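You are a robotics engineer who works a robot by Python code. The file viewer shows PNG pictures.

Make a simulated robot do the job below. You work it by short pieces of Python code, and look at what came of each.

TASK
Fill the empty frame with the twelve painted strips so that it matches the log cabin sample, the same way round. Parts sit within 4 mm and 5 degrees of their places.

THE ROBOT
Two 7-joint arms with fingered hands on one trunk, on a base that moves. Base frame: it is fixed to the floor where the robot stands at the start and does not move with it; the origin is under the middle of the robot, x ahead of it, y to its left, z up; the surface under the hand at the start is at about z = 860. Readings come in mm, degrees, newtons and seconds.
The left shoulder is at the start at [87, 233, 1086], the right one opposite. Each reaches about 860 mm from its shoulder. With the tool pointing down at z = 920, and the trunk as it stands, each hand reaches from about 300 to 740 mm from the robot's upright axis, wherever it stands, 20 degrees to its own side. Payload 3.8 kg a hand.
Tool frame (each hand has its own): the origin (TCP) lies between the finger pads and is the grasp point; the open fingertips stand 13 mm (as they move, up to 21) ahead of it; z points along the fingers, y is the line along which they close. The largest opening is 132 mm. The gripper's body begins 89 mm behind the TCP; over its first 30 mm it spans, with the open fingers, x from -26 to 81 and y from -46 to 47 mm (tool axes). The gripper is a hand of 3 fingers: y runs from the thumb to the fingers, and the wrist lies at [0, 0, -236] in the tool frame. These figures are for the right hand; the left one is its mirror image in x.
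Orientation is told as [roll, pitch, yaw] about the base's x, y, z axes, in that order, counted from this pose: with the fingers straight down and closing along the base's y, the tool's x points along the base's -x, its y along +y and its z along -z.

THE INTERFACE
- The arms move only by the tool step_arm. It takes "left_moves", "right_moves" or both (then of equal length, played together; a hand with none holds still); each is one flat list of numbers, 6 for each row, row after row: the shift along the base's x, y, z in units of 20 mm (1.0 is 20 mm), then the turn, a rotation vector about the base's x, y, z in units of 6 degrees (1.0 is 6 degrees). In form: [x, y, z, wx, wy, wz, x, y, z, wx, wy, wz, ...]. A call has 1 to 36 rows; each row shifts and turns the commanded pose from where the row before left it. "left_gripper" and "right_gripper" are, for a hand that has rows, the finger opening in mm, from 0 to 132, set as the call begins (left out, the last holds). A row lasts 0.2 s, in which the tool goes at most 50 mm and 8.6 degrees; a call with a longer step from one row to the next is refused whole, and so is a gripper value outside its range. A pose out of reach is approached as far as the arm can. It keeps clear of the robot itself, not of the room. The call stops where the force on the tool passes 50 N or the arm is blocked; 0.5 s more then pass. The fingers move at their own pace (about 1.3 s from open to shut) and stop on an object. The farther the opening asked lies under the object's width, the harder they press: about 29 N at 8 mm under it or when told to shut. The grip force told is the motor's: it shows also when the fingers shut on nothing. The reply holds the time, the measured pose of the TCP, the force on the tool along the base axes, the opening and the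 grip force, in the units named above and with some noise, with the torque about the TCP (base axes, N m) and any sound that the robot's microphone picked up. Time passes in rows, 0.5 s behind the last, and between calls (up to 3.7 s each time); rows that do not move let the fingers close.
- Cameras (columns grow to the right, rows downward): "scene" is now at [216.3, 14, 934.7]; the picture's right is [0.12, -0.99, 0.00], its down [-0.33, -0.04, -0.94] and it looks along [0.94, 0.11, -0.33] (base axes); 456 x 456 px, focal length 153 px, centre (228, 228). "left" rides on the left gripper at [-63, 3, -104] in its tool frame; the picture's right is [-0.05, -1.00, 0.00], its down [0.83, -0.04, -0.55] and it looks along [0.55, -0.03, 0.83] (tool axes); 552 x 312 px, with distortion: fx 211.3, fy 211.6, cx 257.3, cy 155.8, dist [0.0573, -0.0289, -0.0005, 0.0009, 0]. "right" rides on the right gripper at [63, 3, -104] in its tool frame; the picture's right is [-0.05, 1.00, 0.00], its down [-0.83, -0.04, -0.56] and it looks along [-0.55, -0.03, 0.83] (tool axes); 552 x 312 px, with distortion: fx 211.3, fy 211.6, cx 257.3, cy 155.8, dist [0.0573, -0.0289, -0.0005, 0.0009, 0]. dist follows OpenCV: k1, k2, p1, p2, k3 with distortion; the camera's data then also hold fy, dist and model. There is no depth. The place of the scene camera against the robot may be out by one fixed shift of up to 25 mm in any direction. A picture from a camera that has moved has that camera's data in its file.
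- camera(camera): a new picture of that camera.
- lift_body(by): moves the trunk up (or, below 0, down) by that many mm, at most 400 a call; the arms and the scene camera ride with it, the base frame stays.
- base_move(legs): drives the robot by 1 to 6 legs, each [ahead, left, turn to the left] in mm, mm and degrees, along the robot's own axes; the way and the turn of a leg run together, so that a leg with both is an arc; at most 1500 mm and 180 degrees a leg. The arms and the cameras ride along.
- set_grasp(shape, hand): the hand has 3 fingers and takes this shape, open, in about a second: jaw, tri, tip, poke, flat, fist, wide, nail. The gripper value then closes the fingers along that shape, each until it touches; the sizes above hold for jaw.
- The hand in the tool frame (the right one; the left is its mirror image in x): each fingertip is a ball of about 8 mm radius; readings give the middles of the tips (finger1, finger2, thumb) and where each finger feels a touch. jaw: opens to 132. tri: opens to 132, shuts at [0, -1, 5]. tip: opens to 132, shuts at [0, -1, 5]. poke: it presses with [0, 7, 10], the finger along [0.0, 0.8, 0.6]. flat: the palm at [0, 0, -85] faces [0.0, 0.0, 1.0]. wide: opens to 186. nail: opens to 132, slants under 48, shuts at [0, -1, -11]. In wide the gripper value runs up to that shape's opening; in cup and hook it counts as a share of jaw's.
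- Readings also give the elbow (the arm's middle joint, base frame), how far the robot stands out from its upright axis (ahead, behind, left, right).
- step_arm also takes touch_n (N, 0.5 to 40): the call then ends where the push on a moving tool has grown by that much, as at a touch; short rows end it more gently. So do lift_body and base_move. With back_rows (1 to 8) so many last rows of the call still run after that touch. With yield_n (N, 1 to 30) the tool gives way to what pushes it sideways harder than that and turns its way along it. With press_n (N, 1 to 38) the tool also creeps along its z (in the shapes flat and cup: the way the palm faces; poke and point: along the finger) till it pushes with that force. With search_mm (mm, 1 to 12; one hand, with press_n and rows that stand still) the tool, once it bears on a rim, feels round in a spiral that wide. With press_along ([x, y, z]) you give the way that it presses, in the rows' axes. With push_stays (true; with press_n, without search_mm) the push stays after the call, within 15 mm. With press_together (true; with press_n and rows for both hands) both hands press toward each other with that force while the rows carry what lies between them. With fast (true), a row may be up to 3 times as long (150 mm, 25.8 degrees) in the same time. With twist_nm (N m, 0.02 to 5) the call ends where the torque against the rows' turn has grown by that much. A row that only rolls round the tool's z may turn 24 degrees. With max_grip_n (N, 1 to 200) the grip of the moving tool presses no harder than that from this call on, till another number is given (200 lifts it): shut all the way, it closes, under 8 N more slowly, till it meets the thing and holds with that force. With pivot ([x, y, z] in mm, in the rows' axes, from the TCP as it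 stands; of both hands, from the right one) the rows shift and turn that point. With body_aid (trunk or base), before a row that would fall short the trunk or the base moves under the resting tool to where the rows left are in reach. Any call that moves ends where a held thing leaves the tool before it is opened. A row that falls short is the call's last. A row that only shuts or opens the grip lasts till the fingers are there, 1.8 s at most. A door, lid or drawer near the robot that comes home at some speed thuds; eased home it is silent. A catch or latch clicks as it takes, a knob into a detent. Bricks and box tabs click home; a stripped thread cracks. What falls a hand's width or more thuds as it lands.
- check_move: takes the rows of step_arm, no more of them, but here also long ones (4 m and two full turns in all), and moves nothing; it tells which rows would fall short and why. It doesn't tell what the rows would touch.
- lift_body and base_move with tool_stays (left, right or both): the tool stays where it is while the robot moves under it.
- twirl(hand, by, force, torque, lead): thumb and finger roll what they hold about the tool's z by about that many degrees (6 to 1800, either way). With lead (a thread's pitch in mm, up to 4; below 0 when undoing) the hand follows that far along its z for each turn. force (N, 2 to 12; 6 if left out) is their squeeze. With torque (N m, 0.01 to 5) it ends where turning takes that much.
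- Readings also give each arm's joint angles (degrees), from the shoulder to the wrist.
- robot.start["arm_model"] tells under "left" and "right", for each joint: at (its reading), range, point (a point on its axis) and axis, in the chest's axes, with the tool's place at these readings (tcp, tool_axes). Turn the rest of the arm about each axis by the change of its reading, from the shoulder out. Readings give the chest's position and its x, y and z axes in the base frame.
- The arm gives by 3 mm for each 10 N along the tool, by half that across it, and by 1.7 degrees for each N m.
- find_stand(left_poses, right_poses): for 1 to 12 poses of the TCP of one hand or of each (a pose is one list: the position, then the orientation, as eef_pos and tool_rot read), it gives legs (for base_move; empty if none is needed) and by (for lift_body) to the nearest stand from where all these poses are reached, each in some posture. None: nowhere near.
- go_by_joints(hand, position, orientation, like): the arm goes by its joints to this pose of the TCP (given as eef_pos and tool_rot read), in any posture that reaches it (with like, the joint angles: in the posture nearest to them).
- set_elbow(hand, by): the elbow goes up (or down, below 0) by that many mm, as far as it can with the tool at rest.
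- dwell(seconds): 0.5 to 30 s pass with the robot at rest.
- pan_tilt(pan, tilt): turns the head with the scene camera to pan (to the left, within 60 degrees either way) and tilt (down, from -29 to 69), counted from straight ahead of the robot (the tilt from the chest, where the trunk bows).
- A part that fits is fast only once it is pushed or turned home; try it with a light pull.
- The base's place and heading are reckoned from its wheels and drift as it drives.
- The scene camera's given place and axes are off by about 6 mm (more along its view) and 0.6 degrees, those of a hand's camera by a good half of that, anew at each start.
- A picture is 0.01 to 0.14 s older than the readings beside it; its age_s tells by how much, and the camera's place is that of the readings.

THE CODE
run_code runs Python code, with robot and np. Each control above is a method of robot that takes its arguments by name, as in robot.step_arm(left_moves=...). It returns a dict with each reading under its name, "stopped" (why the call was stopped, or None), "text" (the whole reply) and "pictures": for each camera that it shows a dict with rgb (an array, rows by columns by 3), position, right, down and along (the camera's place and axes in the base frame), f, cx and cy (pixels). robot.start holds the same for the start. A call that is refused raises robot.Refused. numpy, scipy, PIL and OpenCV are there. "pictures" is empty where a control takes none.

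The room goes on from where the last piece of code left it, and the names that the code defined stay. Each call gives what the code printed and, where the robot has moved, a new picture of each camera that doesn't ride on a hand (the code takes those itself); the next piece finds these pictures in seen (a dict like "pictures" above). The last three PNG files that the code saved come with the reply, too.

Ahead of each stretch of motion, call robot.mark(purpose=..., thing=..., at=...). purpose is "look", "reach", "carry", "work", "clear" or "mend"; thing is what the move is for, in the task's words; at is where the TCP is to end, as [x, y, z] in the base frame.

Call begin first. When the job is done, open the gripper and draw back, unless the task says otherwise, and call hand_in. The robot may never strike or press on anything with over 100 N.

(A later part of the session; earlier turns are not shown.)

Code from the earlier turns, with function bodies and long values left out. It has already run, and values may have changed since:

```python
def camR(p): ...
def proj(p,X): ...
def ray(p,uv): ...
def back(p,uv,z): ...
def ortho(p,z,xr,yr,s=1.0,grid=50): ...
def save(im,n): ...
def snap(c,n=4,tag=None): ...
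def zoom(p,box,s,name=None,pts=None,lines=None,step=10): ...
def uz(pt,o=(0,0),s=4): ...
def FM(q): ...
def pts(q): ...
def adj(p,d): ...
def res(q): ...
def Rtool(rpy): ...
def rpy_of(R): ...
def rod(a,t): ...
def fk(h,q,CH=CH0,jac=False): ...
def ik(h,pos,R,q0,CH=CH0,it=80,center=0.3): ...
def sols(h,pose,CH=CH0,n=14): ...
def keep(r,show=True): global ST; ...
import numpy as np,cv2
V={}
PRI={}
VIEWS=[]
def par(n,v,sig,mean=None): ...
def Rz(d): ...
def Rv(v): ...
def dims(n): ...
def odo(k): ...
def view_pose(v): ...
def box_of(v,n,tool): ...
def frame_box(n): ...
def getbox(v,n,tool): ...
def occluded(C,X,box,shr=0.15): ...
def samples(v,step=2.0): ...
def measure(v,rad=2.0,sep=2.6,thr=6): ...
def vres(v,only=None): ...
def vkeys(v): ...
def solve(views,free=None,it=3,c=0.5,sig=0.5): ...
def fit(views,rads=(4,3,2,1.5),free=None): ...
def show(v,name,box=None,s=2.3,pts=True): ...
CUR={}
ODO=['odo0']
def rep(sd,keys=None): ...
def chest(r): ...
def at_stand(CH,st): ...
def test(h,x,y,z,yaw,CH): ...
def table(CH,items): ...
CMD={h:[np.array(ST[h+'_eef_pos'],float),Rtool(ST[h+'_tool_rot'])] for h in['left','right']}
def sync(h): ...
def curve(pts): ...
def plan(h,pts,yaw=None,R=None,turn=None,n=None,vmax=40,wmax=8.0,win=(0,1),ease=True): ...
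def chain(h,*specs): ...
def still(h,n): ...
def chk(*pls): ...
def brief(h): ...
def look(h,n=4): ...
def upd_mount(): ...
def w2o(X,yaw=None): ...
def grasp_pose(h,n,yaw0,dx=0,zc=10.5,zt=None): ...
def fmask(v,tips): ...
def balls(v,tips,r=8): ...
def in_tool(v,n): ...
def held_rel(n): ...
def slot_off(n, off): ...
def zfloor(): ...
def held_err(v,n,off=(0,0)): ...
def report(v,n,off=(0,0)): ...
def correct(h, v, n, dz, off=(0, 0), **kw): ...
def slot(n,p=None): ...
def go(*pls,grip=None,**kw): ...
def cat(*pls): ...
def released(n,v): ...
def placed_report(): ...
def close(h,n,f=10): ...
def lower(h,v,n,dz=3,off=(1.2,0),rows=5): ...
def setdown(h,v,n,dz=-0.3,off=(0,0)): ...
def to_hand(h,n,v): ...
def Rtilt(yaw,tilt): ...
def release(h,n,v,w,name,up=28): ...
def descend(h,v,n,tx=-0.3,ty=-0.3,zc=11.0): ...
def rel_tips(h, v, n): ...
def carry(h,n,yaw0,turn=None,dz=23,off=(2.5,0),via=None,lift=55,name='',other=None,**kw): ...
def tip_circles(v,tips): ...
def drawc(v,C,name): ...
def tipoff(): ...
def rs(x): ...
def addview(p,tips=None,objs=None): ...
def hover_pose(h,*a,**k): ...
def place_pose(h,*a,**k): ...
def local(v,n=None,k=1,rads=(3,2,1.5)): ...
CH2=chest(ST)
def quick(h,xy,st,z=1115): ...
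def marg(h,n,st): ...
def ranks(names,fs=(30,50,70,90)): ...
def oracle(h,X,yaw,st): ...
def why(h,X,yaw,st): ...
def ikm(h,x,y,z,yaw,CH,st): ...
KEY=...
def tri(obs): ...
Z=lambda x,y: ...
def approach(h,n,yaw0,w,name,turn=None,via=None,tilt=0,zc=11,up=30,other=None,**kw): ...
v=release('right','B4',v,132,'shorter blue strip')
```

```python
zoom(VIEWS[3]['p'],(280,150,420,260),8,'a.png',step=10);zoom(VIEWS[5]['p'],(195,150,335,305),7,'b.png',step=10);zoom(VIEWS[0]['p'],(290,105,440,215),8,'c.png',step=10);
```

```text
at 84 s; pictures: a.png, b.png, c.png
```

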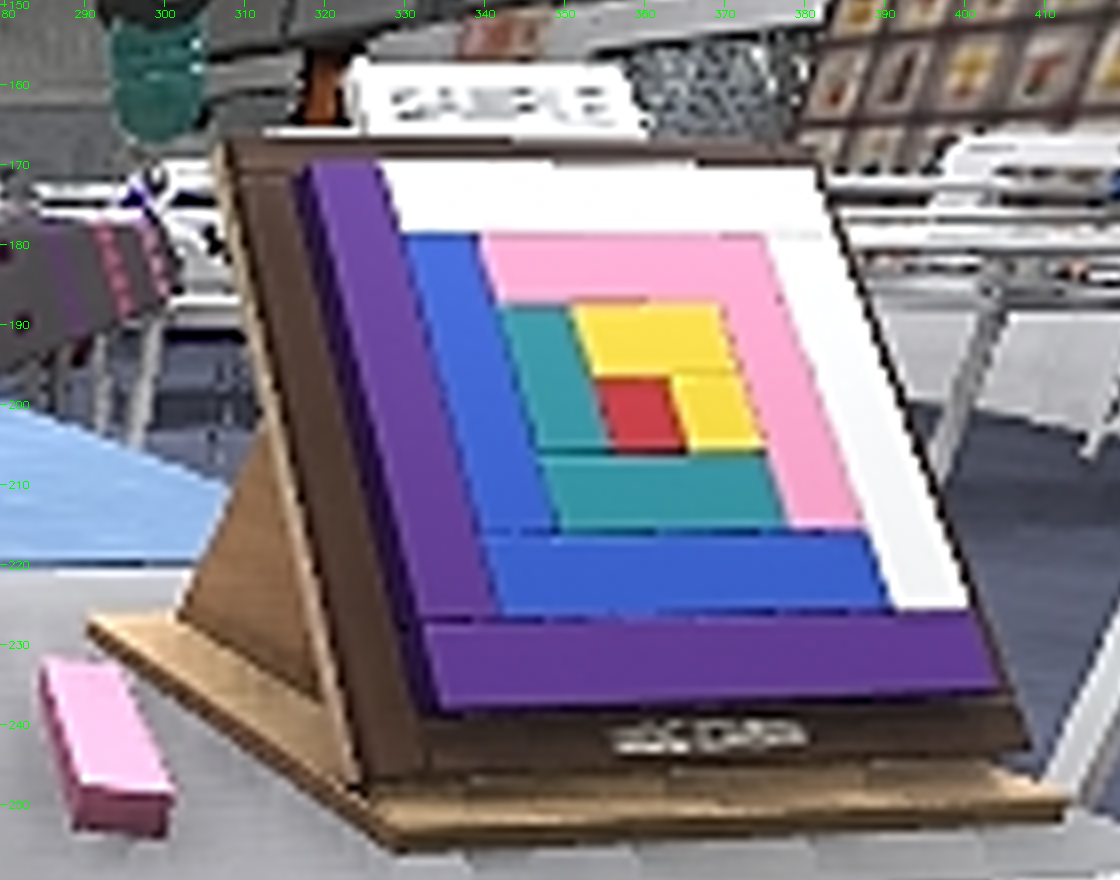

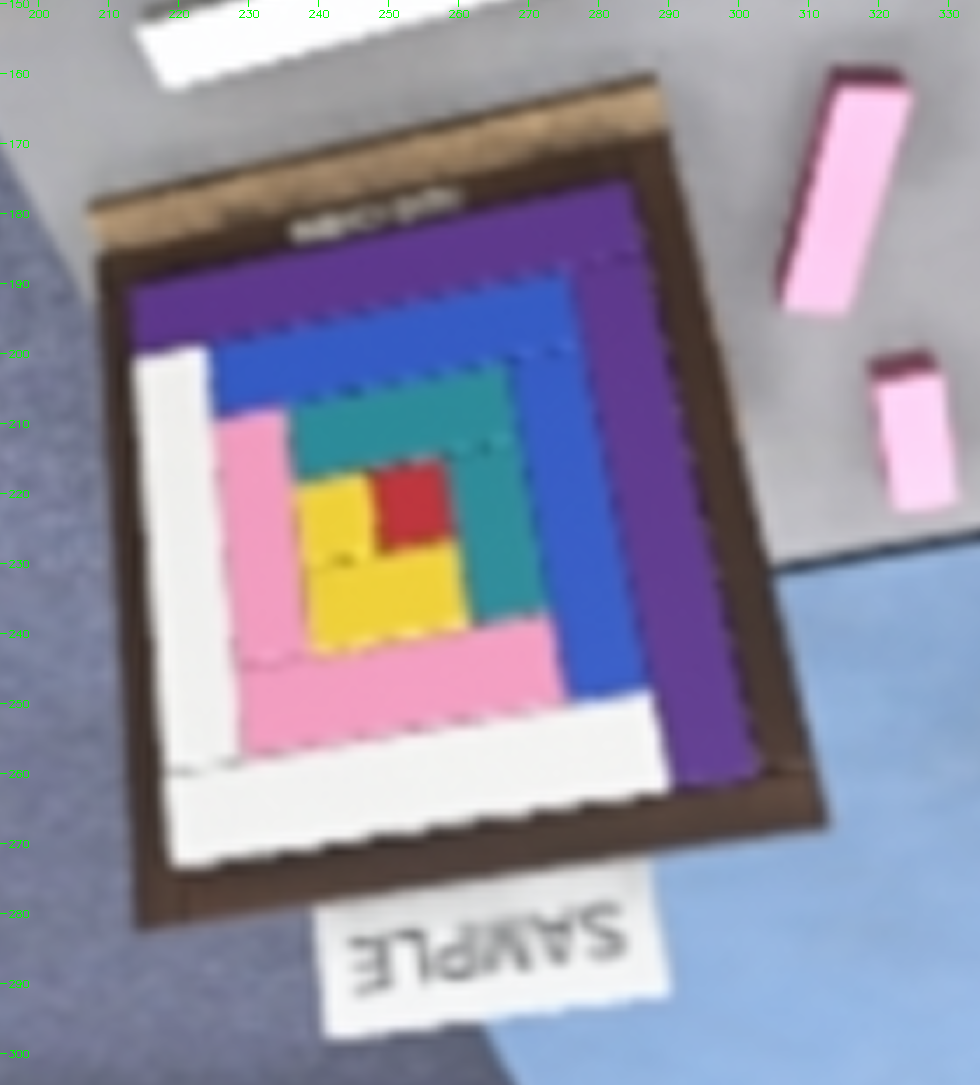

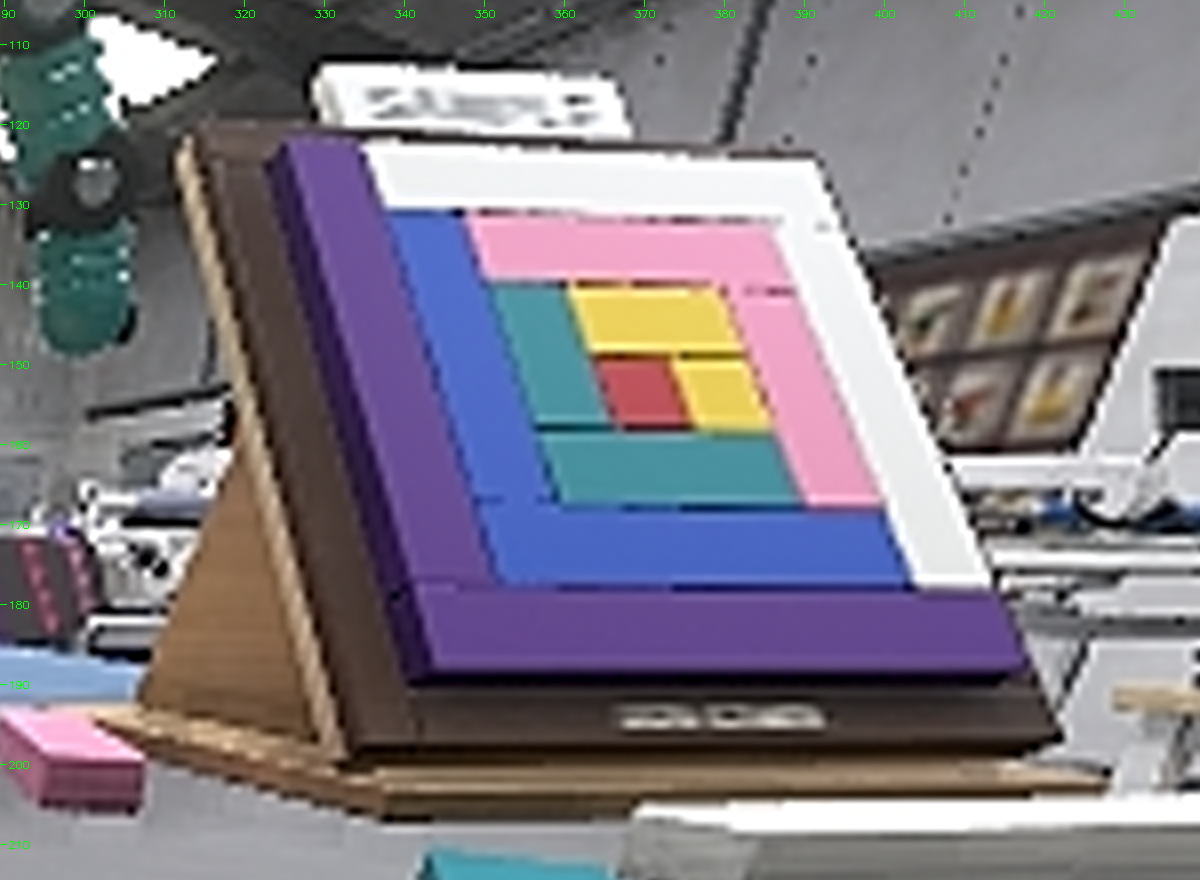

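```python
A_=lambda x,y:(VIEWS[3],uz((x,y),(280,150),8));B_=lambda x,y:(VIEWS[5],uz((x,y),(195,150),7));C_=lambda x,y:(VIEWS[0],uz((x,y),(290,105),8))
E={'TL':[A_(225,140),B_(830,826),C_(193,125)],'TR':[A_(817,150),B_(137,930),C_(812,152)],'BL':[A_(365,778),B_(668,132),C_(345,748)],'BR':[A_(1030,748),B_(97,256),C_(1065,738)],
   'cardL':[A_(355,60),B_(672,995),C_(320,63)],'cardR':[A_(625,66),B_(326,1040),C_(615,76)],'baseFL':[A_(397,828),B_(658,82),C_(382,795)],'baseFR':[A_(1067,795),B_(88,208),C_(1115,772)]}
EP={}
for k,o_ in E.items():
    X,e=tri(o_);EP[k]=X;print(k,X,e,'n,l',(Rz(-12.75)@X)[:2].round(0))
print('base back left',back(view_pose(VIEWS[3])[0],A_(88,618)[1],869), 'support foot',back(view_pose(VIEWS[3])[0],A_(178,618)[1],869))
for n in('P3','P4','W6','B5','W5'): g=V[CUR[n][1]];print(n,g.round(1),(Rz(-12.75)@np.r_[g[:2],0])[:2].round(0))
```

```text
TL [ 763. -190. 1083.] [1, 1, 1] n,l [ 702. -354.]
TR [ 813. -435. 1083.] [2, 1, 1] n,l [ 697. -604.]
BL [ 624. -221.  878.] [0, 1, 2] n,l [ 560. -353.]
BR [ 673. -464.  882.] [0, 0, 0] n,l [ 554. -601.]
cardL [ 804. -247. 1114.] [1, 0, 1] n,l [ 730. -418.]
cardR [ 828. -366. 1114.] [0, 0, 0] n,l [ 727. -540.]
baseFL [ 606. -225.  868.] [1, 1, 1] n,l [ 541. -353.]
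baseFR [ 656. -465.  872.] [2, 2, 1] n,l [ 537. -598.]
base back left [[ 808.49255195 -180.68303304  869.        ]] support foot [[ 815.00376727 -224.40735376  869.        ]]
P3 [ 813.4 -100.1   12.1] [ 771. -277.]
P4 [ 666.5 -148.    -6.4] [ 617. -291.]
W6 [ 554.  -339.4  104.9] [ 465. -453.]
B5 [699.4  -9.9   4.4] [ 680. -164.]
W5 [683.2  64.1  14.7] [680. -88.]
at 84 s; pictures: none, as the robot has not moved
```

```python
p0=CMD['right'][0];X=np.array([425,-210,965.])
pl=plan('right',[p0+[0,-40,45],X],R=Rtilt(80,4),vmax=48)
if chk(pl):
    robot.mark(purpose='reach',thing='short pink strip (far side of the table)',at=X.tolist())
    go(pl,grip=114)
    robot.mark(purpose='reach',thing='short pink strip (new stand)',at=(Rz(37)@X+[55,3,0]).round(0).tolist())
    r=keep(robot.base_move(legs=[[55,-12,37]]))
```

```text
11 rows: every row is in reach
right t 86.8 stop None pos [425.2, -207.6, 963.9] rot [-0.2, 3.9, 80.1] cmd-err [ 0.2  2.4 -1.1] F [0.4, -0.9, -0.3] w 114.2 gf 0.0 
   tips [[11.8, 65.3, 6.4], [-12.2, 63.8, 5.4], [-0.4, -66.3, 4.9]] q [98.8, 66.5, -87.7, 111.3, -82.6, 80.8, 74.1]
   * right joints allow a turn about the tool's z of: [100.0, -240.0]
time: 88.8
left_eef_pos: [206.6, 506.7, 989.3]
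left_tool_rot: [-0.4, -0.2, 51.2]
left_ft_force: [-0.3, -0.4, 0.5]
left_torque: [0.0, -0.02, -0.03]
left_width: 57.3
left_grasp_force: 0.1
left_shape: jaw
left_fingertips: [[-12.2, 36.0, 5.2], [12.1, 36.8, 5.2], [-0.7, -37.7, 4.0]]
left_joint angles: [82.6, 84.5, -69.2, 112.5, -81.5, 85.3, -28.0]
left_elbow: [-91.1, 534.0, 1246.0]
right_eef_pos: [521.5, 86.7, 963.0]
right_tool_rot: [-0.3, 4.0, 115.9]
right_ft_force: [0.2, 0.3, -0.3]
right_torque: [-0.03, 0.02, 0.03]
right_width: 114.2
right_grasp_force: 0.1
right_shape: jaw
right_fingertips: [[11.8, 65.3, 6.4], [-12.2, 63.8, 5.4], [-0.4, -66.3, 4.9]]
right_joint angles: [98.8, 66.3, -87.8, 111.2, -82.6, 80.9, 74.2]
right_elbow: [536.4, -188.4, 1261.2]
trunk travel left (down, up): [-476.0, 5.0]
robot x, y, heading: [57.4, 8.1, 36.0]
stands out: [504.0, 280.0, 587.0, 512.0]
chest position: [46.6, -0.6, 1178.9]
chest axes: [[0.8012, 0.5795, -0.149], [-0.5861, 0.8102, 0.0], [0.1207, 0.0873, 0.9888]]
head pan, tilt: [6.6, 19.4]
at 89 s; pictures: scene
```

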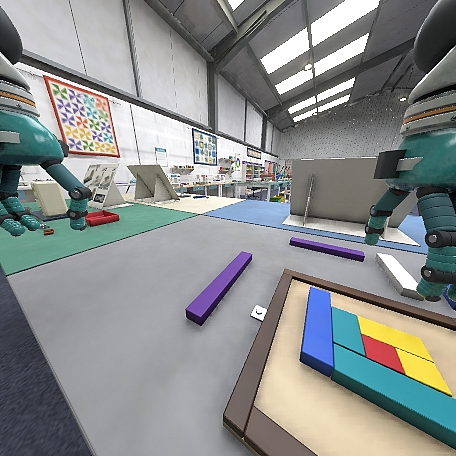

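```python
sync('left');sync('right');CMD['right'][1]=Rtilt(116.0,4)
par('odo1',[0,0,0],[15,15,2]);ODO.append('odo1')
v=look('right');show(v,'a.png')
PRI[v['pert']][1][:]=[.5,.5,.8,.1,.1,.05]
sd=fit([v],(8,6,4,3,2,1.5),free=lambda k:k in(v['pert'],'odo1'));rep(sd);print(np.sqrt((vres(v)**2).mean()));show(v,'b.png')
print(robot.check_move(right_moves=[5,0,0,0,0,0])['text'])
```

```text
mount obs [  64.44    2.15 -103.57    0.17    0.09    0.05]
odo1 [-1.78  6.19  0.7 ] +- [0.51 0.51 0.05]
v46 [-0.    0.01  0.4   0.12  0.03  0.  ] +- [0.5  0.5  0.06 0.03 0.03 0.05]
0.298897065314377
every row is in reach
right fingertips at the last pose, as now bent (base frame): [[568.0, 47.0, 958.0], [559.0, 69.0, 958.0], [682.0, 116.0, 959.0]]
at 89 s; pictures: scene, a.png, b.png
```

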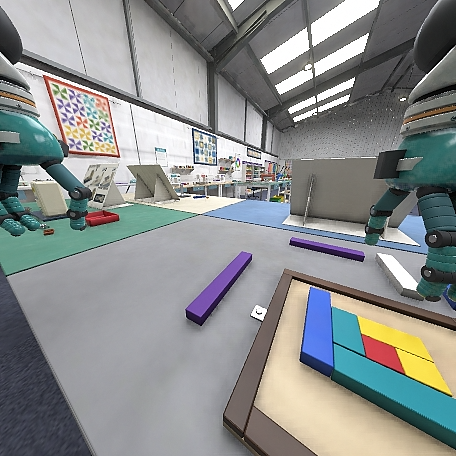

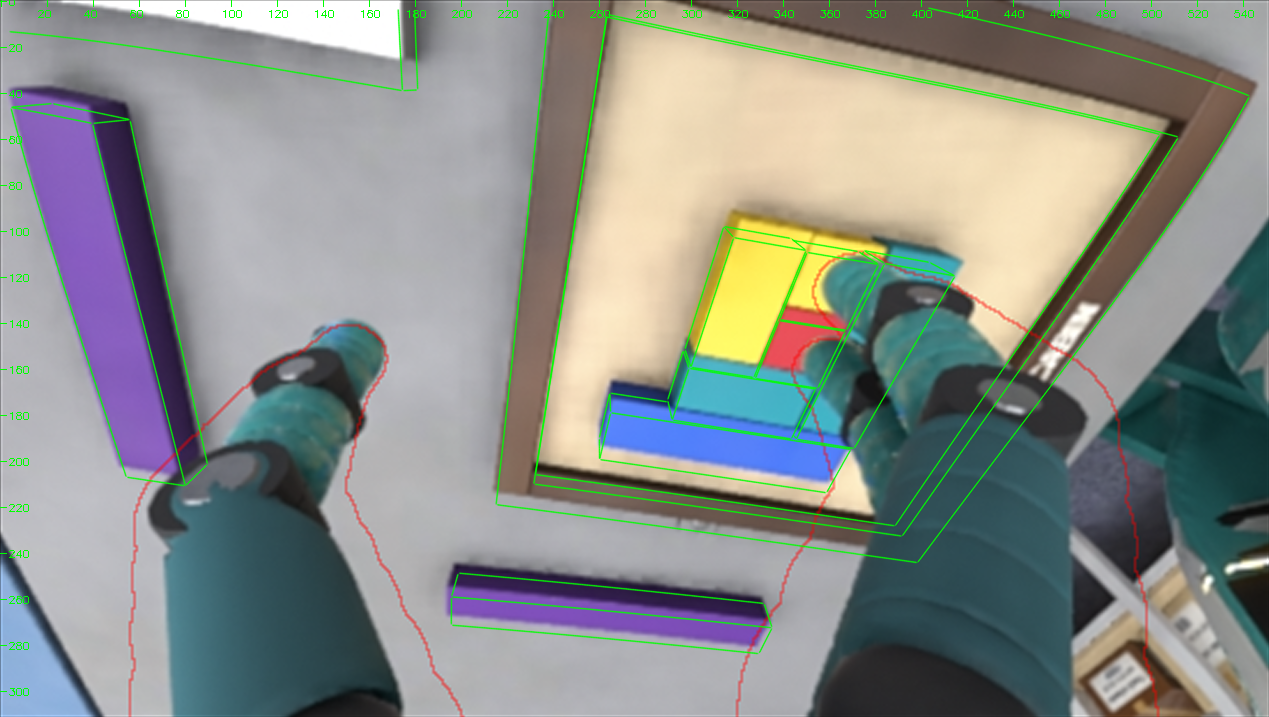

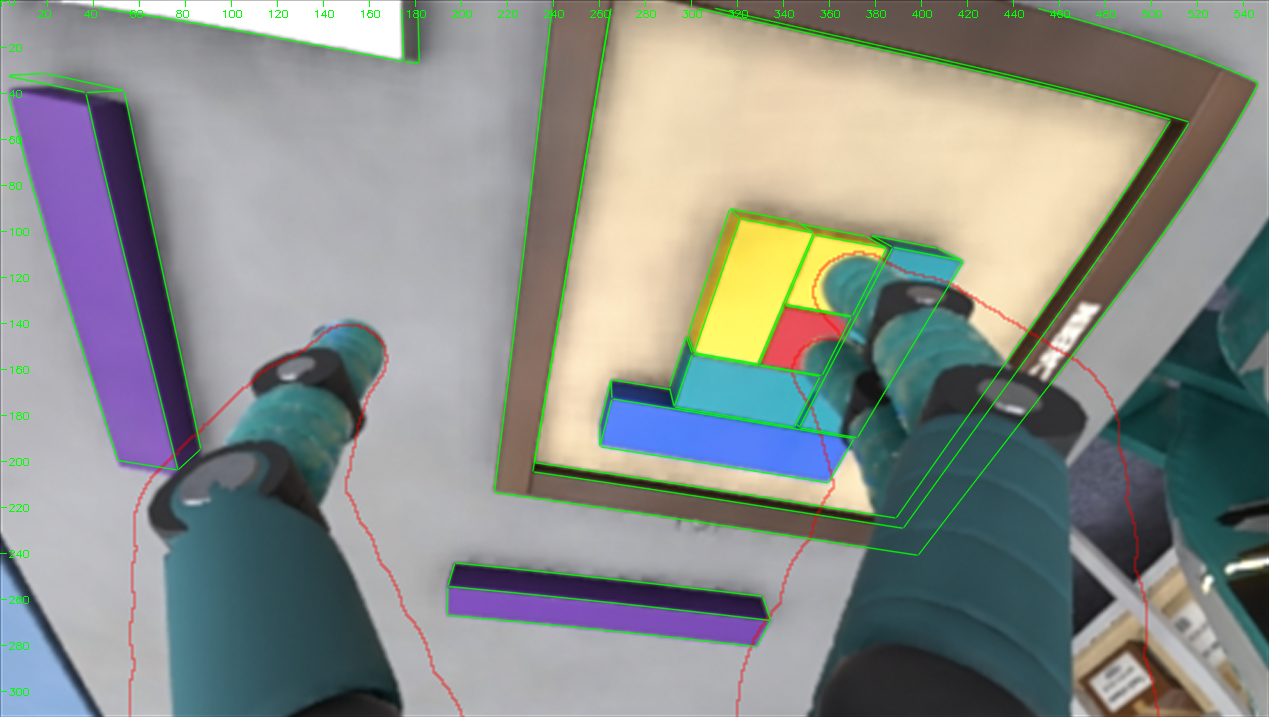

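```python
fit([v,VIEWS[3]],(6,3,1.5),free=lambda k:k in('U6_t',));print(V['U6_t'])
def seg(a,b,n=30): return a+(b-a)*np.linspace(0,1,n)[:,None]
bk=Rz(12.75)@np.array([0.82,0,-0.57])*16
EAS=np.vstack([seg(EP['BL'],EP['TL']),seg(EP['BL'],EP['TL'])+bk,seg(EP['TL'],EP['TR']),seg(EP['TL'],EP['TR'])+bk,seg(EP['cardL'],EP['cardR']),seg(EP['BL'],EP['BR']),seg(EP['baseFL'],np.array([808,-181,869.])),seg(EP['baseFL'],EP['baseFR']),seg((EP['BL']+EP['BR'])/2,(EP['TL']+EP['TR'])/2)-bk*.6,seg(np.array([815,-224,869.]),np.array([725,-245,1000.]))])
def clearance(h,q,CH,w):
    p,R,ps=fk(h,q,CH);Ro,to=odo(ODO[-1]);sx=1 if h=='right' else -1
    T=lambda a:p+R@np.array(a,float)*1
    B={'fore':[(x,r_) for x,r_ in zip(seg(ps[3],ps[5],12),np.linspace(68,45,12))],'wrist':[(ps[5],66),(T([0,0,-170]),48)],'palm':[(T([0,y,z]),32) for y in(-18,18) for z in(-100,-130)],'cam':[(T([70*sx,3,-108]),24),(T([55*sx,0,-150]),25)],
       'fing':[(T([x,s_*y,z]),r_) for x,s_ in((12,1),(-12,1),(0,-1)) for y,z,r_ in((w/2+8,5,9),(w/2+13,-18,12),(max(48,w/2+10),-42,14),(38,-75,15))]}
    return {k:round(min(np.linalg.norm(EAS-(Ro@c+to),axis=1).min()-r_ for c,r_ in b)) for k,b in B.items()}
def simulate(pl,w,q=None):
    h=pl['h'];q=np.array(ST[h+'_joint angles'] if q is None else q,float);p,R=CMD[h];p=p.copy();CH=chest(ST);best={}
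    for row in pl['rows']:
        p=p+row[:3]*20;R=Rv(row[3:]*6)@R;q,e,m,el=ik(h,p,R,q,CH,it=8,center=0)
        c=clearance(h,q,CH,w)
        for k in c: best[k]=min(best.get(k,999),c[k])
    print('min clearance',best,'end q',q.round(0),'elbow',el.round(0));return q
X,R=hover_pose('right','P3',102,tilt=9,zc=11.5);print(X)
simulate(plan('right',[X+[-60,45,35],X,X-[0,0,30]],R=R),114)
X,R=hover_pose('right','P4',263.6,tilt=-6,zc=12.5);print(X)
old=CMD['right'];simulate(plan('right',[X+[-40,45,35],X,X-[0,0,30]],R=R,turn=148),132);
```

```text
[704.88649796 208.19042402 100.64729875]
[ 812.18967184 -110.8238136   905.82029081]
min clearance {'fore': 56, 'wrist': 66, 'palm': 81, 'cam': 44, 'fing': 57} end q [ 82.  63. -91.  44. -79.  77.  21.] elbow [ 543. -198. 1183.]
[ 665.87392409 -156.44881718  906.77411964]
min clearance {'fore': 72, 'wrist': 42, 'palm': 31, 'cam': 100, 'fing': 9} end q [  80.   92.  -93.   97.  -84.   69. -116.] elbow [ 492. -337. 1240.]
at 89 s; pictures: none, as the robot has not moved
```

```python
X,R=hover_pose('right','P3',102,tilt=9,zc=11.5)
pl=plan('right',[X+[-60,45,35],X],R=R,vmax=42)
if chk(pl):
    robot.mark(purpose='reach',thing='short pink strip',at=(X-[0,0,30]).round(1).tolist())
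    go(pl);print(ST['right_elbow'],clearance('right',ST['right_joint angles'],chest(ST),114))
    v=look('right');PRI[v['pert']][1][:]=[2,2,1,.15,.15,.15];local(v,'P3',rads=(6,4,3,2,1.5));rel_tips('right',v,'P3');print(V[v['pert']],V['P3_t']);show(v,'a.png')
```

```text
12 rows: every row is in reach
right t 91.5 stop None pos [812.6, -111.1, 905.0] rot [-0.1, 9.1, 101.2] cmd-err [ 0.4 -0.3 -0.8] F [0.7, -0.4, -0.5] w 114.2 gf 0.1 
   tips [[11.8, 65.3, 6.4], [-12.2, 63.8, 5.4], [-0.4, -66.3, 4.9]] q [84.1, 64.8, -89.8, 44.9, -80.7, 80.2, 21.9]
   * right joints allow a turn about the tool's z of: [150.0, -190.0]
[539.7, -204.1, 1196.0] {'fore': 68, 'wrist': 70, 'palm': 80, 'cam': 49, 'fing': 65}
mount obs [  63.46    4.69 -103.88    0.04    0.22   -0.02]
tips rel. strip [[-64.8, -12.0, 40.9], [-63.4, 11.9, 38.1], [66.7, 0.6, 40.6]]
[ 2.27516613  0.3954012  -0.29143147  0.02449109 -0.17050596  0.04493799] [ 813.43793462 -100.59649989   11.94159476]
at 91 s; pictures: scene, a.png
```

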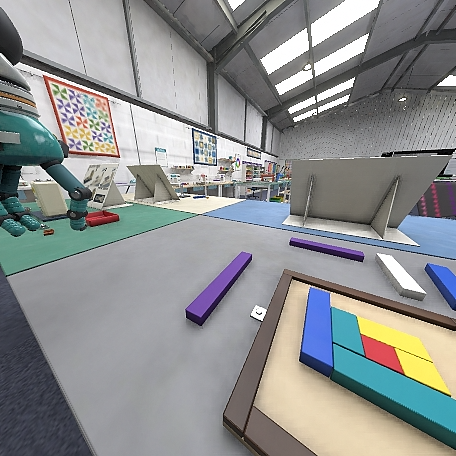

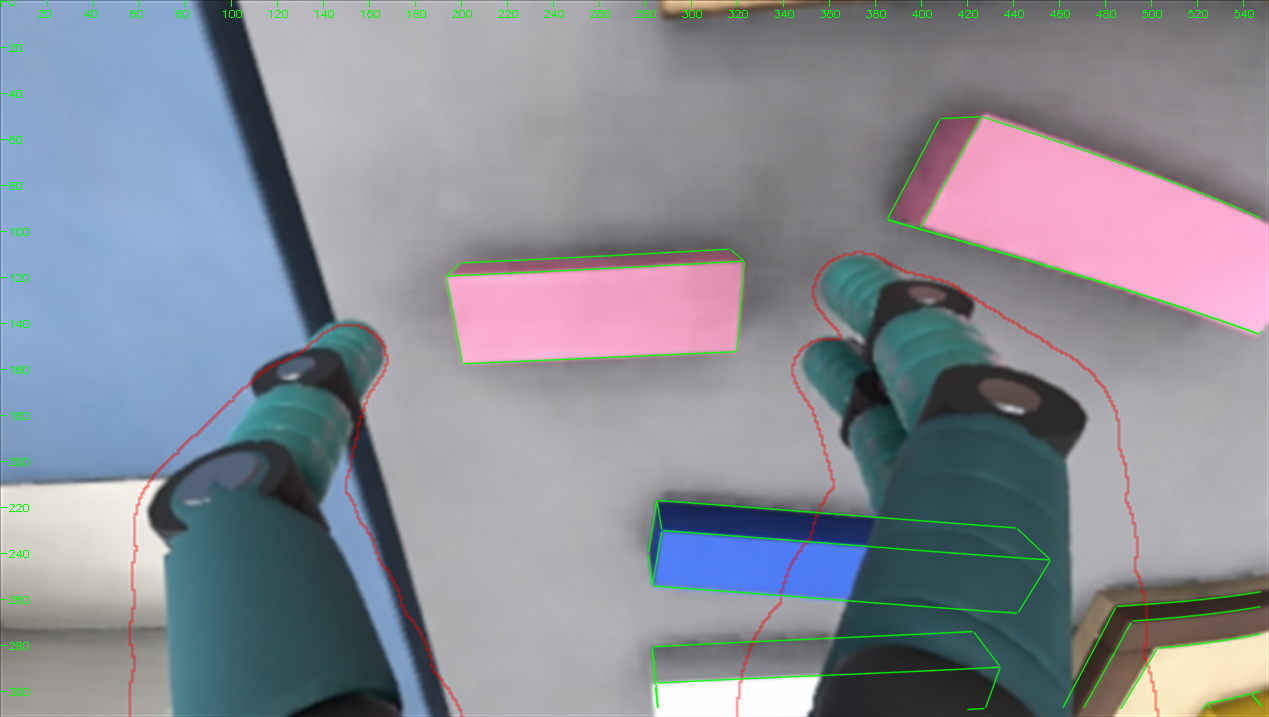

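```python
_look=look
def look(h,n=4):
    v=_look(h,n)
    if h!='scene' and np.linalg.norm(ST[h+'_eef_pos'][:2]-V['frame'][:2])>180: PRI[v['pert']][1][:]=[2,2,1,.15,.15,.15]
    return v
v,T=descend('right',v,'P3',tx=0.0,ty=-.5,zc=12)
show(v,'b.png',(100,60,420,260),4)
if ST['stopped'] is None and abs(T[:2,1].mean())<1.6:
    v=close('right','P3');rel_tips('right',v,'P3');show(v,'b.png',(100,60,420,260),4)
```

```text
descend [ -0.9  -0.3 -28.8] -0.1
right t 93.1 stop None pos [812.1, -110.1, 879.0] rot [-0.1, 9.1, 101.4] cmd-err [0.8 1.  2. ] F [0.9, 0.3, -0.3] w 114.2 gf 0.0 
   tips [[11.8, 65.3, 6.4], [-12.2, 63.8, 5.4], [-0.4, -66.3, 4.9]] q [81.5, 63.0, -89.7, 43.1, -80.6, 77.6, 21.5]
   * right joints allow a turn about the tool's z of: [150.0, -190.0]
mount obs [  64.67    3.41 -102.57    0.02   -0.11    0.06]
tips rel. strip [[-64.3, -12.3, 13.6], [-62.8, 11.5, 10.8], [67.3, 0.2, 13.7]]
right t 95.1 stop None pos [812.1, -110.0, 879.3] rot [-0.2, 9.1, 101.3] cmd-err [0.8 1.1 2.3] F [-0.4, 0.6, 0.4] w 82.1 gf 9.9 
   tips [[12.0, 48.9, 4.5], [-12.2, 46.3, 4.8], [0.2, -54.0, 3.9]] q [81.6, 63.0, -89.7, 43.3, -80.7, 77.5, 21.6]
   * right_touch: [[11.8, 41.7, 4.9], [-11.2, 42.4, 4.9], [0.8, -47.9, 3.1]]
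   * right joints allow a turn about the tool's z of: [150.0, -190.0]
mount obs [  64.63    3.34 -102.58    0.05   -0.06   -0.  ]
gripped [-0.6  -2.58  9.95] 0.84
tips rel. strip [[-51.3, -12.4, 15.6], [-49.1, 11.5, 11.5], [51.4, 1.0, 14.8]]
at 95 s; pictures: scene, b.png
```

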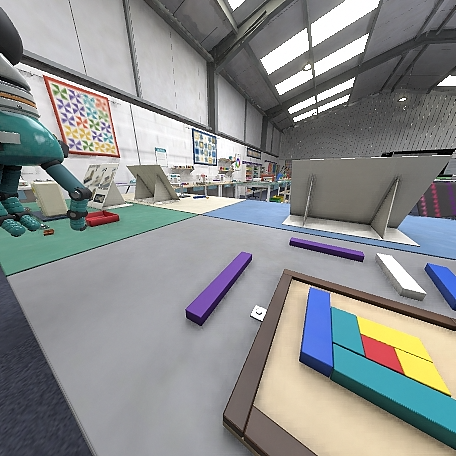

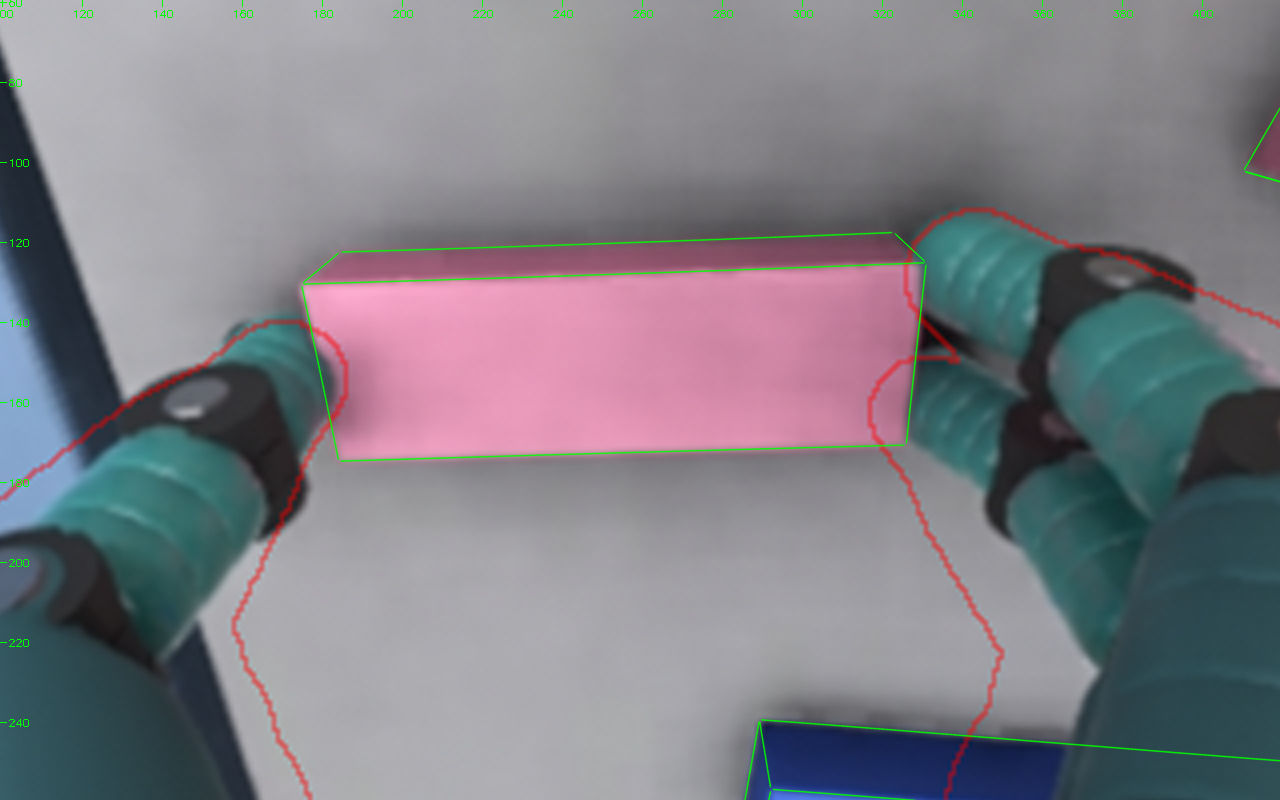

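```python
X,R=place_pose('right','P3',103,23,(4,0));p0=CMD['right'][0]
simulate(plan('right',[p0+[0,0,50],[720,-30,945],X+[0,0,25],X],R=R),85)
v=carry('right','P3',103,name='short pink strip',off=(4,0),via=[[720,-30,945]],lift=50,vmax=38)
if v:
    show(v,'a.png');print(V[v['pert']])
```

```text
min clearance {'fore': 57, 'wrist': 67, 'palm': 80, 'cam': 43, 'fing': 58} end q [ 93.  67. -91. 131. -91.  80. 106.] elbow [ 539. -201. 1239.]
to [436.   23.1 909.5] [ -0.    9.  102.9]
17 rows: every row is in reach
right t 98.9 stop None pos [437.2, 23.3, 909.2] rot [-0.1, 8.9, 103.0] cmd-err [ 1.2  0.2 -0.3] F [0.3, 0.4, -0.2] w 80.8 gf 9.9 
   tips [[12.0, 48.9, 4.5], [-12.2, 46.3, 4.8], [0.2, -54.0, 3.9]] q [94.8, 67.4, -92.5, 130.8, -90.7, 79.2, 105.3]
   * right_touch: [[11.7, 42.4, 5.2], [-10.9, 41.3, 4.9], [-0.3, -47.9, 2.9]]
   * right joints allow a turn about the tool's z of: [60.0, -270.0]
mount obs [  65.18    3.53 -102.66    0.04   -0.02    0.16]
P3 err (a,b,z) [ 1.31 -4.61 22.36] yaw 0.2 tilt [-0.23  0.25] in hand [-0.95 -2.55  9.97 -0.04 -0.06 -0.09]
[ 0.04254499  0.66893097  0.32153711  0.03595375 -0.05730718  0.17687445]
at 99 s; pictures: scene, a.png
```

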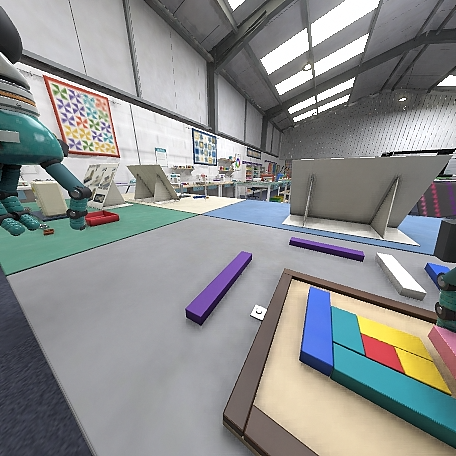

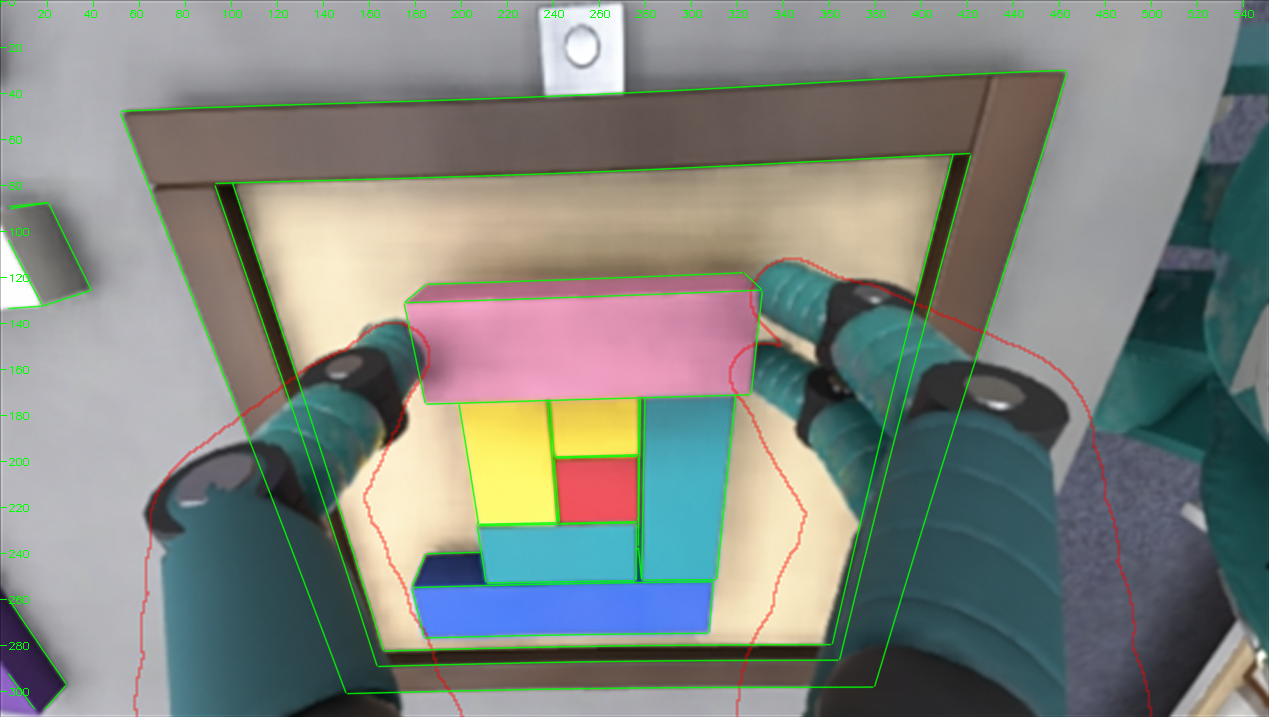

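```python
v=lower('right',v,'P3',3,(3,0))
if ST['stopped'] is None:
    v=setdown('right',v,'P3',off=(-0.6,-0.3));placed_report()
show(v,'b.png',(100,60,420,280),4);
```

```text
right t 100.3 stop None pos [436.5, 25.5, 892.0] rot [-0.2, 8.9, 102.5] cmd-err [2.2 1.1 1.9] F [0.4, 0.6, 0.1] w 80.8 gf 10.1 
   tips [[12.0, 48.9, 4.5], [-12.2, 46.3, 4.8], [0.2, -54.0, 3.9]] q [92.6, 65.8, -93.5, 130.1, -93.5, 78.1, 106.7]
   * right_touch: [[11.3, 42.8, 5.0], [-11.6, 42.4, 4.8], [-0.1, -47.6, 2.2]]
   * right joints allow a turn about the tool's z of: [60.0, -280.0]
mount obs [  64.53    3.7  -102.77   -0.01    0.      0.15]
P3 err (a,b,z) [ 0.38 -2.88  4.06] yaw -0.07 tilt [-0.15  0.17] in hand [-0.89 -2.72  9.98 -0.01 -0.03 -0.27]
right t 101.3 stop None pos [433.1, 28.6, 887.4] rot [-0.3, 8.9, 102.5] cmd-err [0.2 1.  1.6] F [0.7, -0.4, 2.0] w 80.8 gf 10.2 
   tips [[12.0, 48.9, 4.5], [-12.2, 46.3, 4.8], [0.2, -54.0, 3.9]] q [92.3, 64.9, -93.6, 129.6, -94.0, 78.0, 107.2]
   * right_touch: [[11.2, 43.1, 4.7], [-11.1, 41.7, 5.1], [-0.1, -48.0, 3.0]]
   * right joints allow a turn about the tool's z of: [60.0, -280.0]
mount obs [  64.88    3.26 -103.32    0.02   -0.04    0.15]
P3 err (a,b,z) [-0.55  0.56  0.48] yaw -0.22 tilt [-0.18  0.21] in hand [-0.93 -2.64  9.92 -0.07  0.01 -0.16]
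Y1 [-0.1   0.39] 0.11 | Y2 [ 0.03 -0.32] -0.49 | T2 [ 1.06 -0.35] -0.59 | T3 [-0.93 -0.28] -0.71 | B4 [0.67 0.26] -0.04 |
at 101 s; pictures: scene, b.png
```

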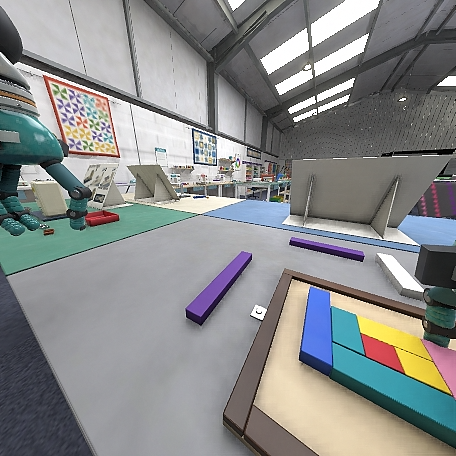

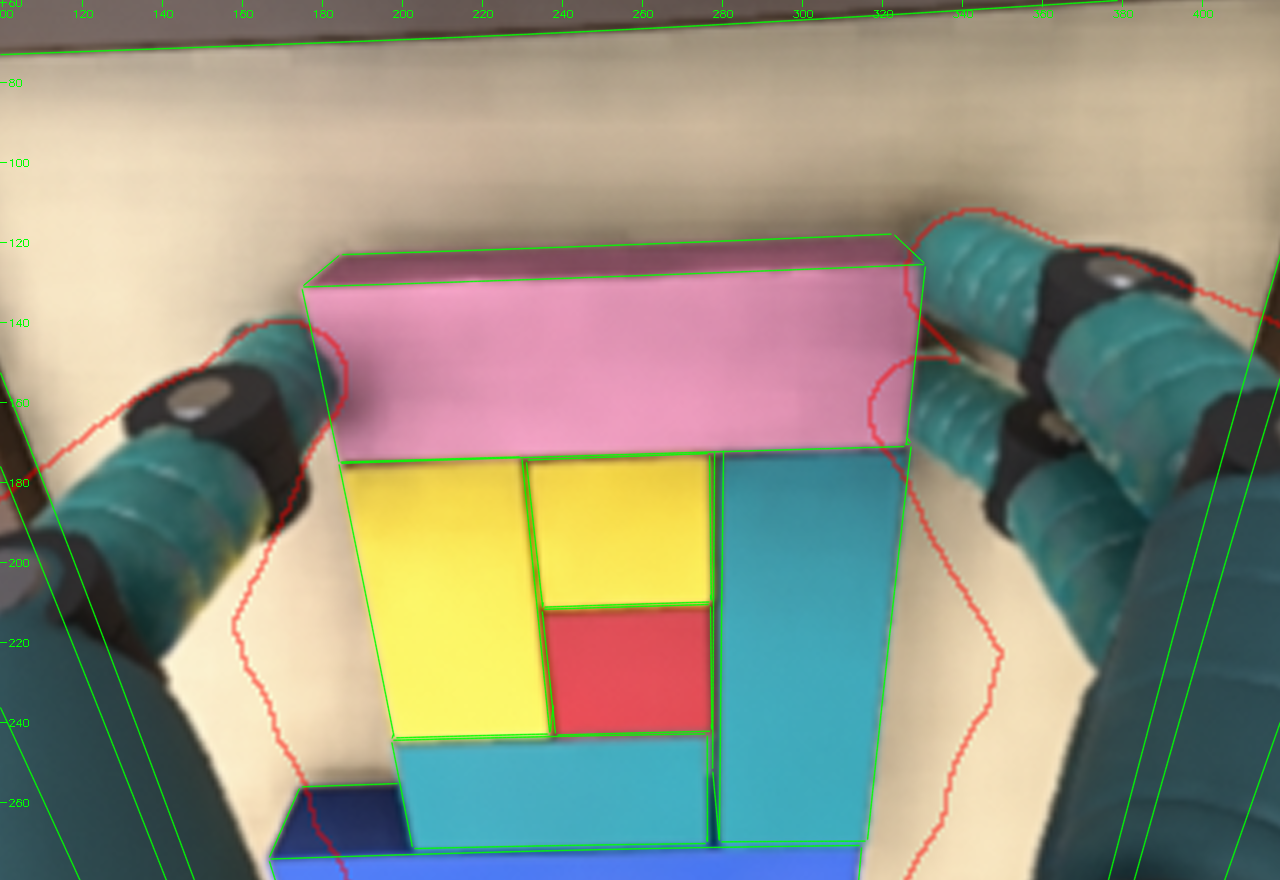

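```python
v=release('right','P3',v,104,'short pink strip');show(v,'a.png',(100,40,420,260),4)
fit([w for w in VIEWS[-9:] if 'P4' in w.get('M',{})],(3,1.5),free=lambda k:k=='P4_t');print(V['P4_t'])
for yaw0,tilt,turn in[(83.6,9,-19),(83.6,12,-19),(263.6,-6,161),(263.6,-9,161)]:
    X,R=hover_pose('right','P4',yaw0,tilt=tilt,zc=12.5);print(yaw0,tilt)
    simulate(plan('right',[CMD['right'][0]+[30,0,30],X+[-25,50,35],X,X-[0,0,30]],R=R,turn=turn,win=(0,.75)),132)
```

```text
right t 103.8 stop None pos [433.1, 28.0, 914.7] rot [-0.2, 8.9, 102.5] cmd-err [0.2 0.4 0.9] F [0.0, 0.2, -0.4] w 102.3 gf 0.1 
   tips [[12.3, 59.0, 5.0], [-11.9, 60.2, 6.8], [-0.4, -61.7, 4.0]] q [94.9, 66.7, -91.3, 130.8, -89.8, 80.2, 106.4]
   * right joints allow a turn about the tool's z of: [60.0, -270.0]
mount obs [  64.19    3.24 -101.91   -0.06   -0.      0.11]
Y1 [-0.1   0.39] 0.11 | Y2 [-0.01 -0.32] -0.54 | T2 [ 0.99 -0.35] -0.64 | T3 [-0.91 -0.28] -0.65 | P3 [-0.49  0.73] -0.38 | B4 [0.82 0.28] -0.17 | 
[ 666.56232885 -147.83648377   -7.00424483]
83.6 9
min clearance {'fore': 78, 'wrist': 49, 'palm': 40, 'cam': 15, 'fing': 29} end q [ 83.  90. -96.  96. -84.  71.  66.] elbow [ 498. -327. 1240.]
83.6 12
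min clearance {'fore': 85, 'wrist': 55, 'palm': 45, 'cam': 17, 'fing': 29} end q [ 84.  88. -96.  95. -85.  74.  67.] elbow [ 503. -318. 1238.]
263.6 -6
min clearance {'fore': 72, 'wrist': 42, 'palm': 35, 'cam': 105, 'fing': 18} end q [  83.   91.  -97.   96.  -83.   68. -116.] elbow [ 493. -334. 1244.]
263.6 -9
min clearance {'fore': 78, 'wrist': 49, 'palm': 40, 'cam': 112, 'fing': 18} end q [  84.   89.  -97.   95.  -84.   71. -114.] elbow [ 498. -326. 1241.]
at 104 s; pictures: scene, a.png
```

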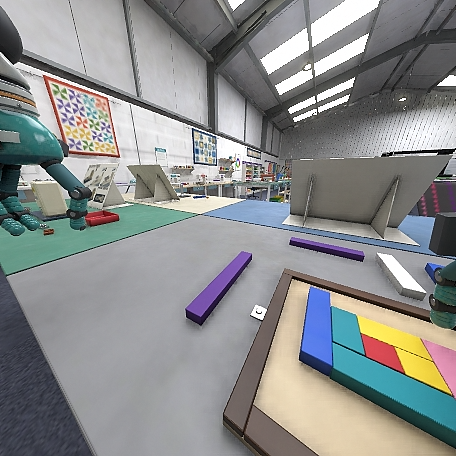

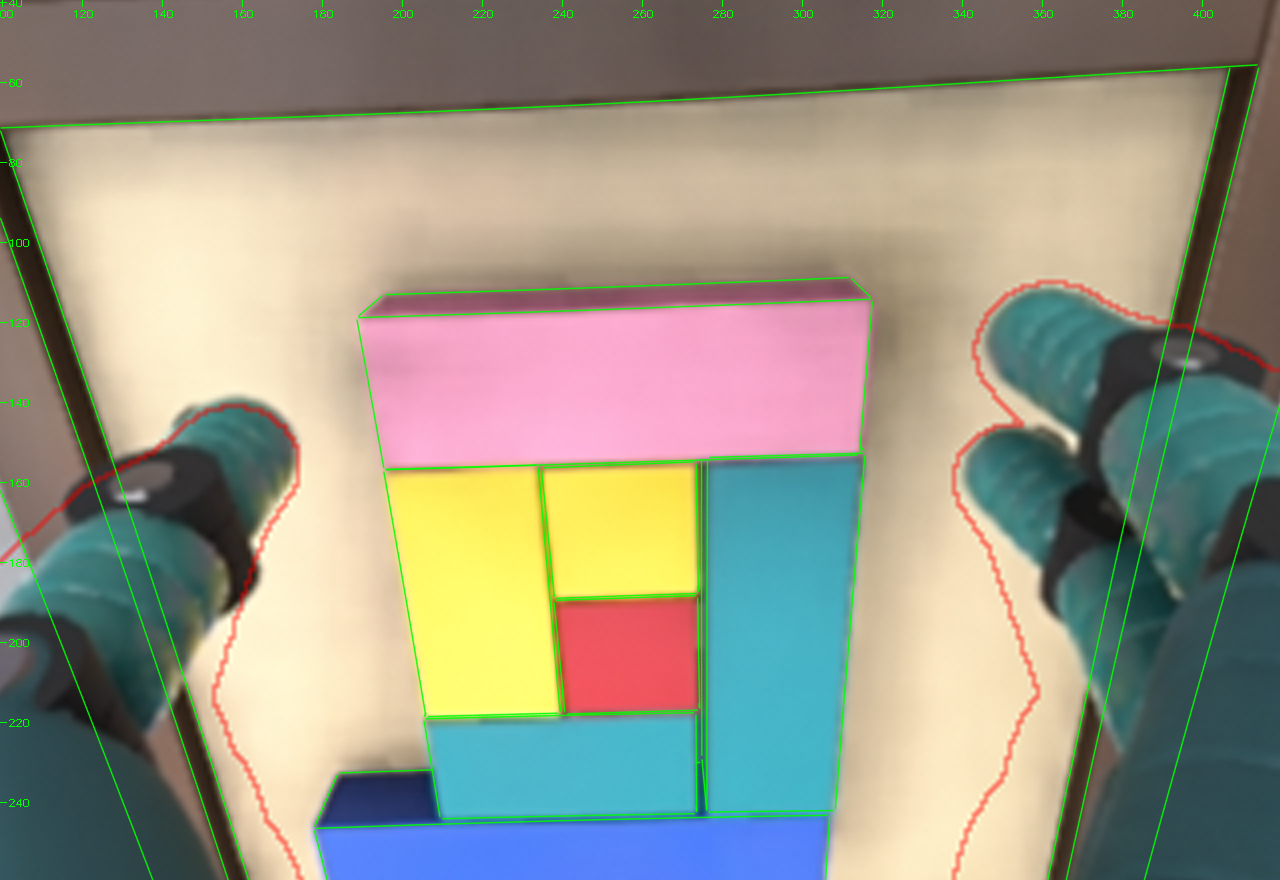

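```python
X,R=hover_pose('right','P4',263.6,tilt=-6,zc=12.5)
pl=plan('right',[CMD['right'][0]+[30,0,30],X+[-25,50,35],X],R=R,turn=161,win=(0,.88),wmax=8.5)
simulate(pl,132)
if chk(pl):
    robot.mark(purpose='reach',thing='long pink strip',at=(X-[0,0,30]).round(1).tolist())
    go(pl,grip=132);print(clearance('right',ST['right_joint angles'],chest(ST),132))
    v=look('right');local(v,'P4',rads=(6,4,3,2,1.5));rel_tips('right',v,'P4');print(V[v['pert']],V['P4_t']);show(v,'a.png')
```

```text
min clearance {'fore': 84, 'wrist': 52, 'palm': 35, 'cam': 108, 'fing': 31} end q [  86.   93.  -96.   97.  -81.   72. -116.] elbow [ 487. -340. 1254.]
26 rows: every row is in reach
right t 109.4 stop None pos [666.4, -156.3, 907.0] rot [0.0, -5.7, -97.9] cmd-err [0.5 0.  0.2] F [1.4, 0.7, 0.4] w 131.2 gf 0.2 
   tips [[12.1, 74.2, 6.2], [-11.4, 73.0, 5.3], [-0.3, -75.1, 4.3]] q [84.0, 93.0, -93.8, 96.9, -81.6, 72.2, -116.6]
   * right joints allow a turn about the tool's z of: [290.0, -50.0]
{'fore': 83, 'wrist': 51, 'palm': 35, 'cam': 107, 'fing': 31}
mount obs [  62.73    3.04 -103.54   -0.12   -0.07   -0.01]
tips rel. strip [[76.0, 10.6, 40.0], [74.9, -12.7, 43.2], [-73.2, -1.7, 43.2]]
[ 1.28023696 -1.97937954 -0.36268397  0.20207113 -0.06742417  0.06509362] [ 666.57017655 -149.02627127   -7.23912873]
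at 109 s; pictures: scene, a.png
```

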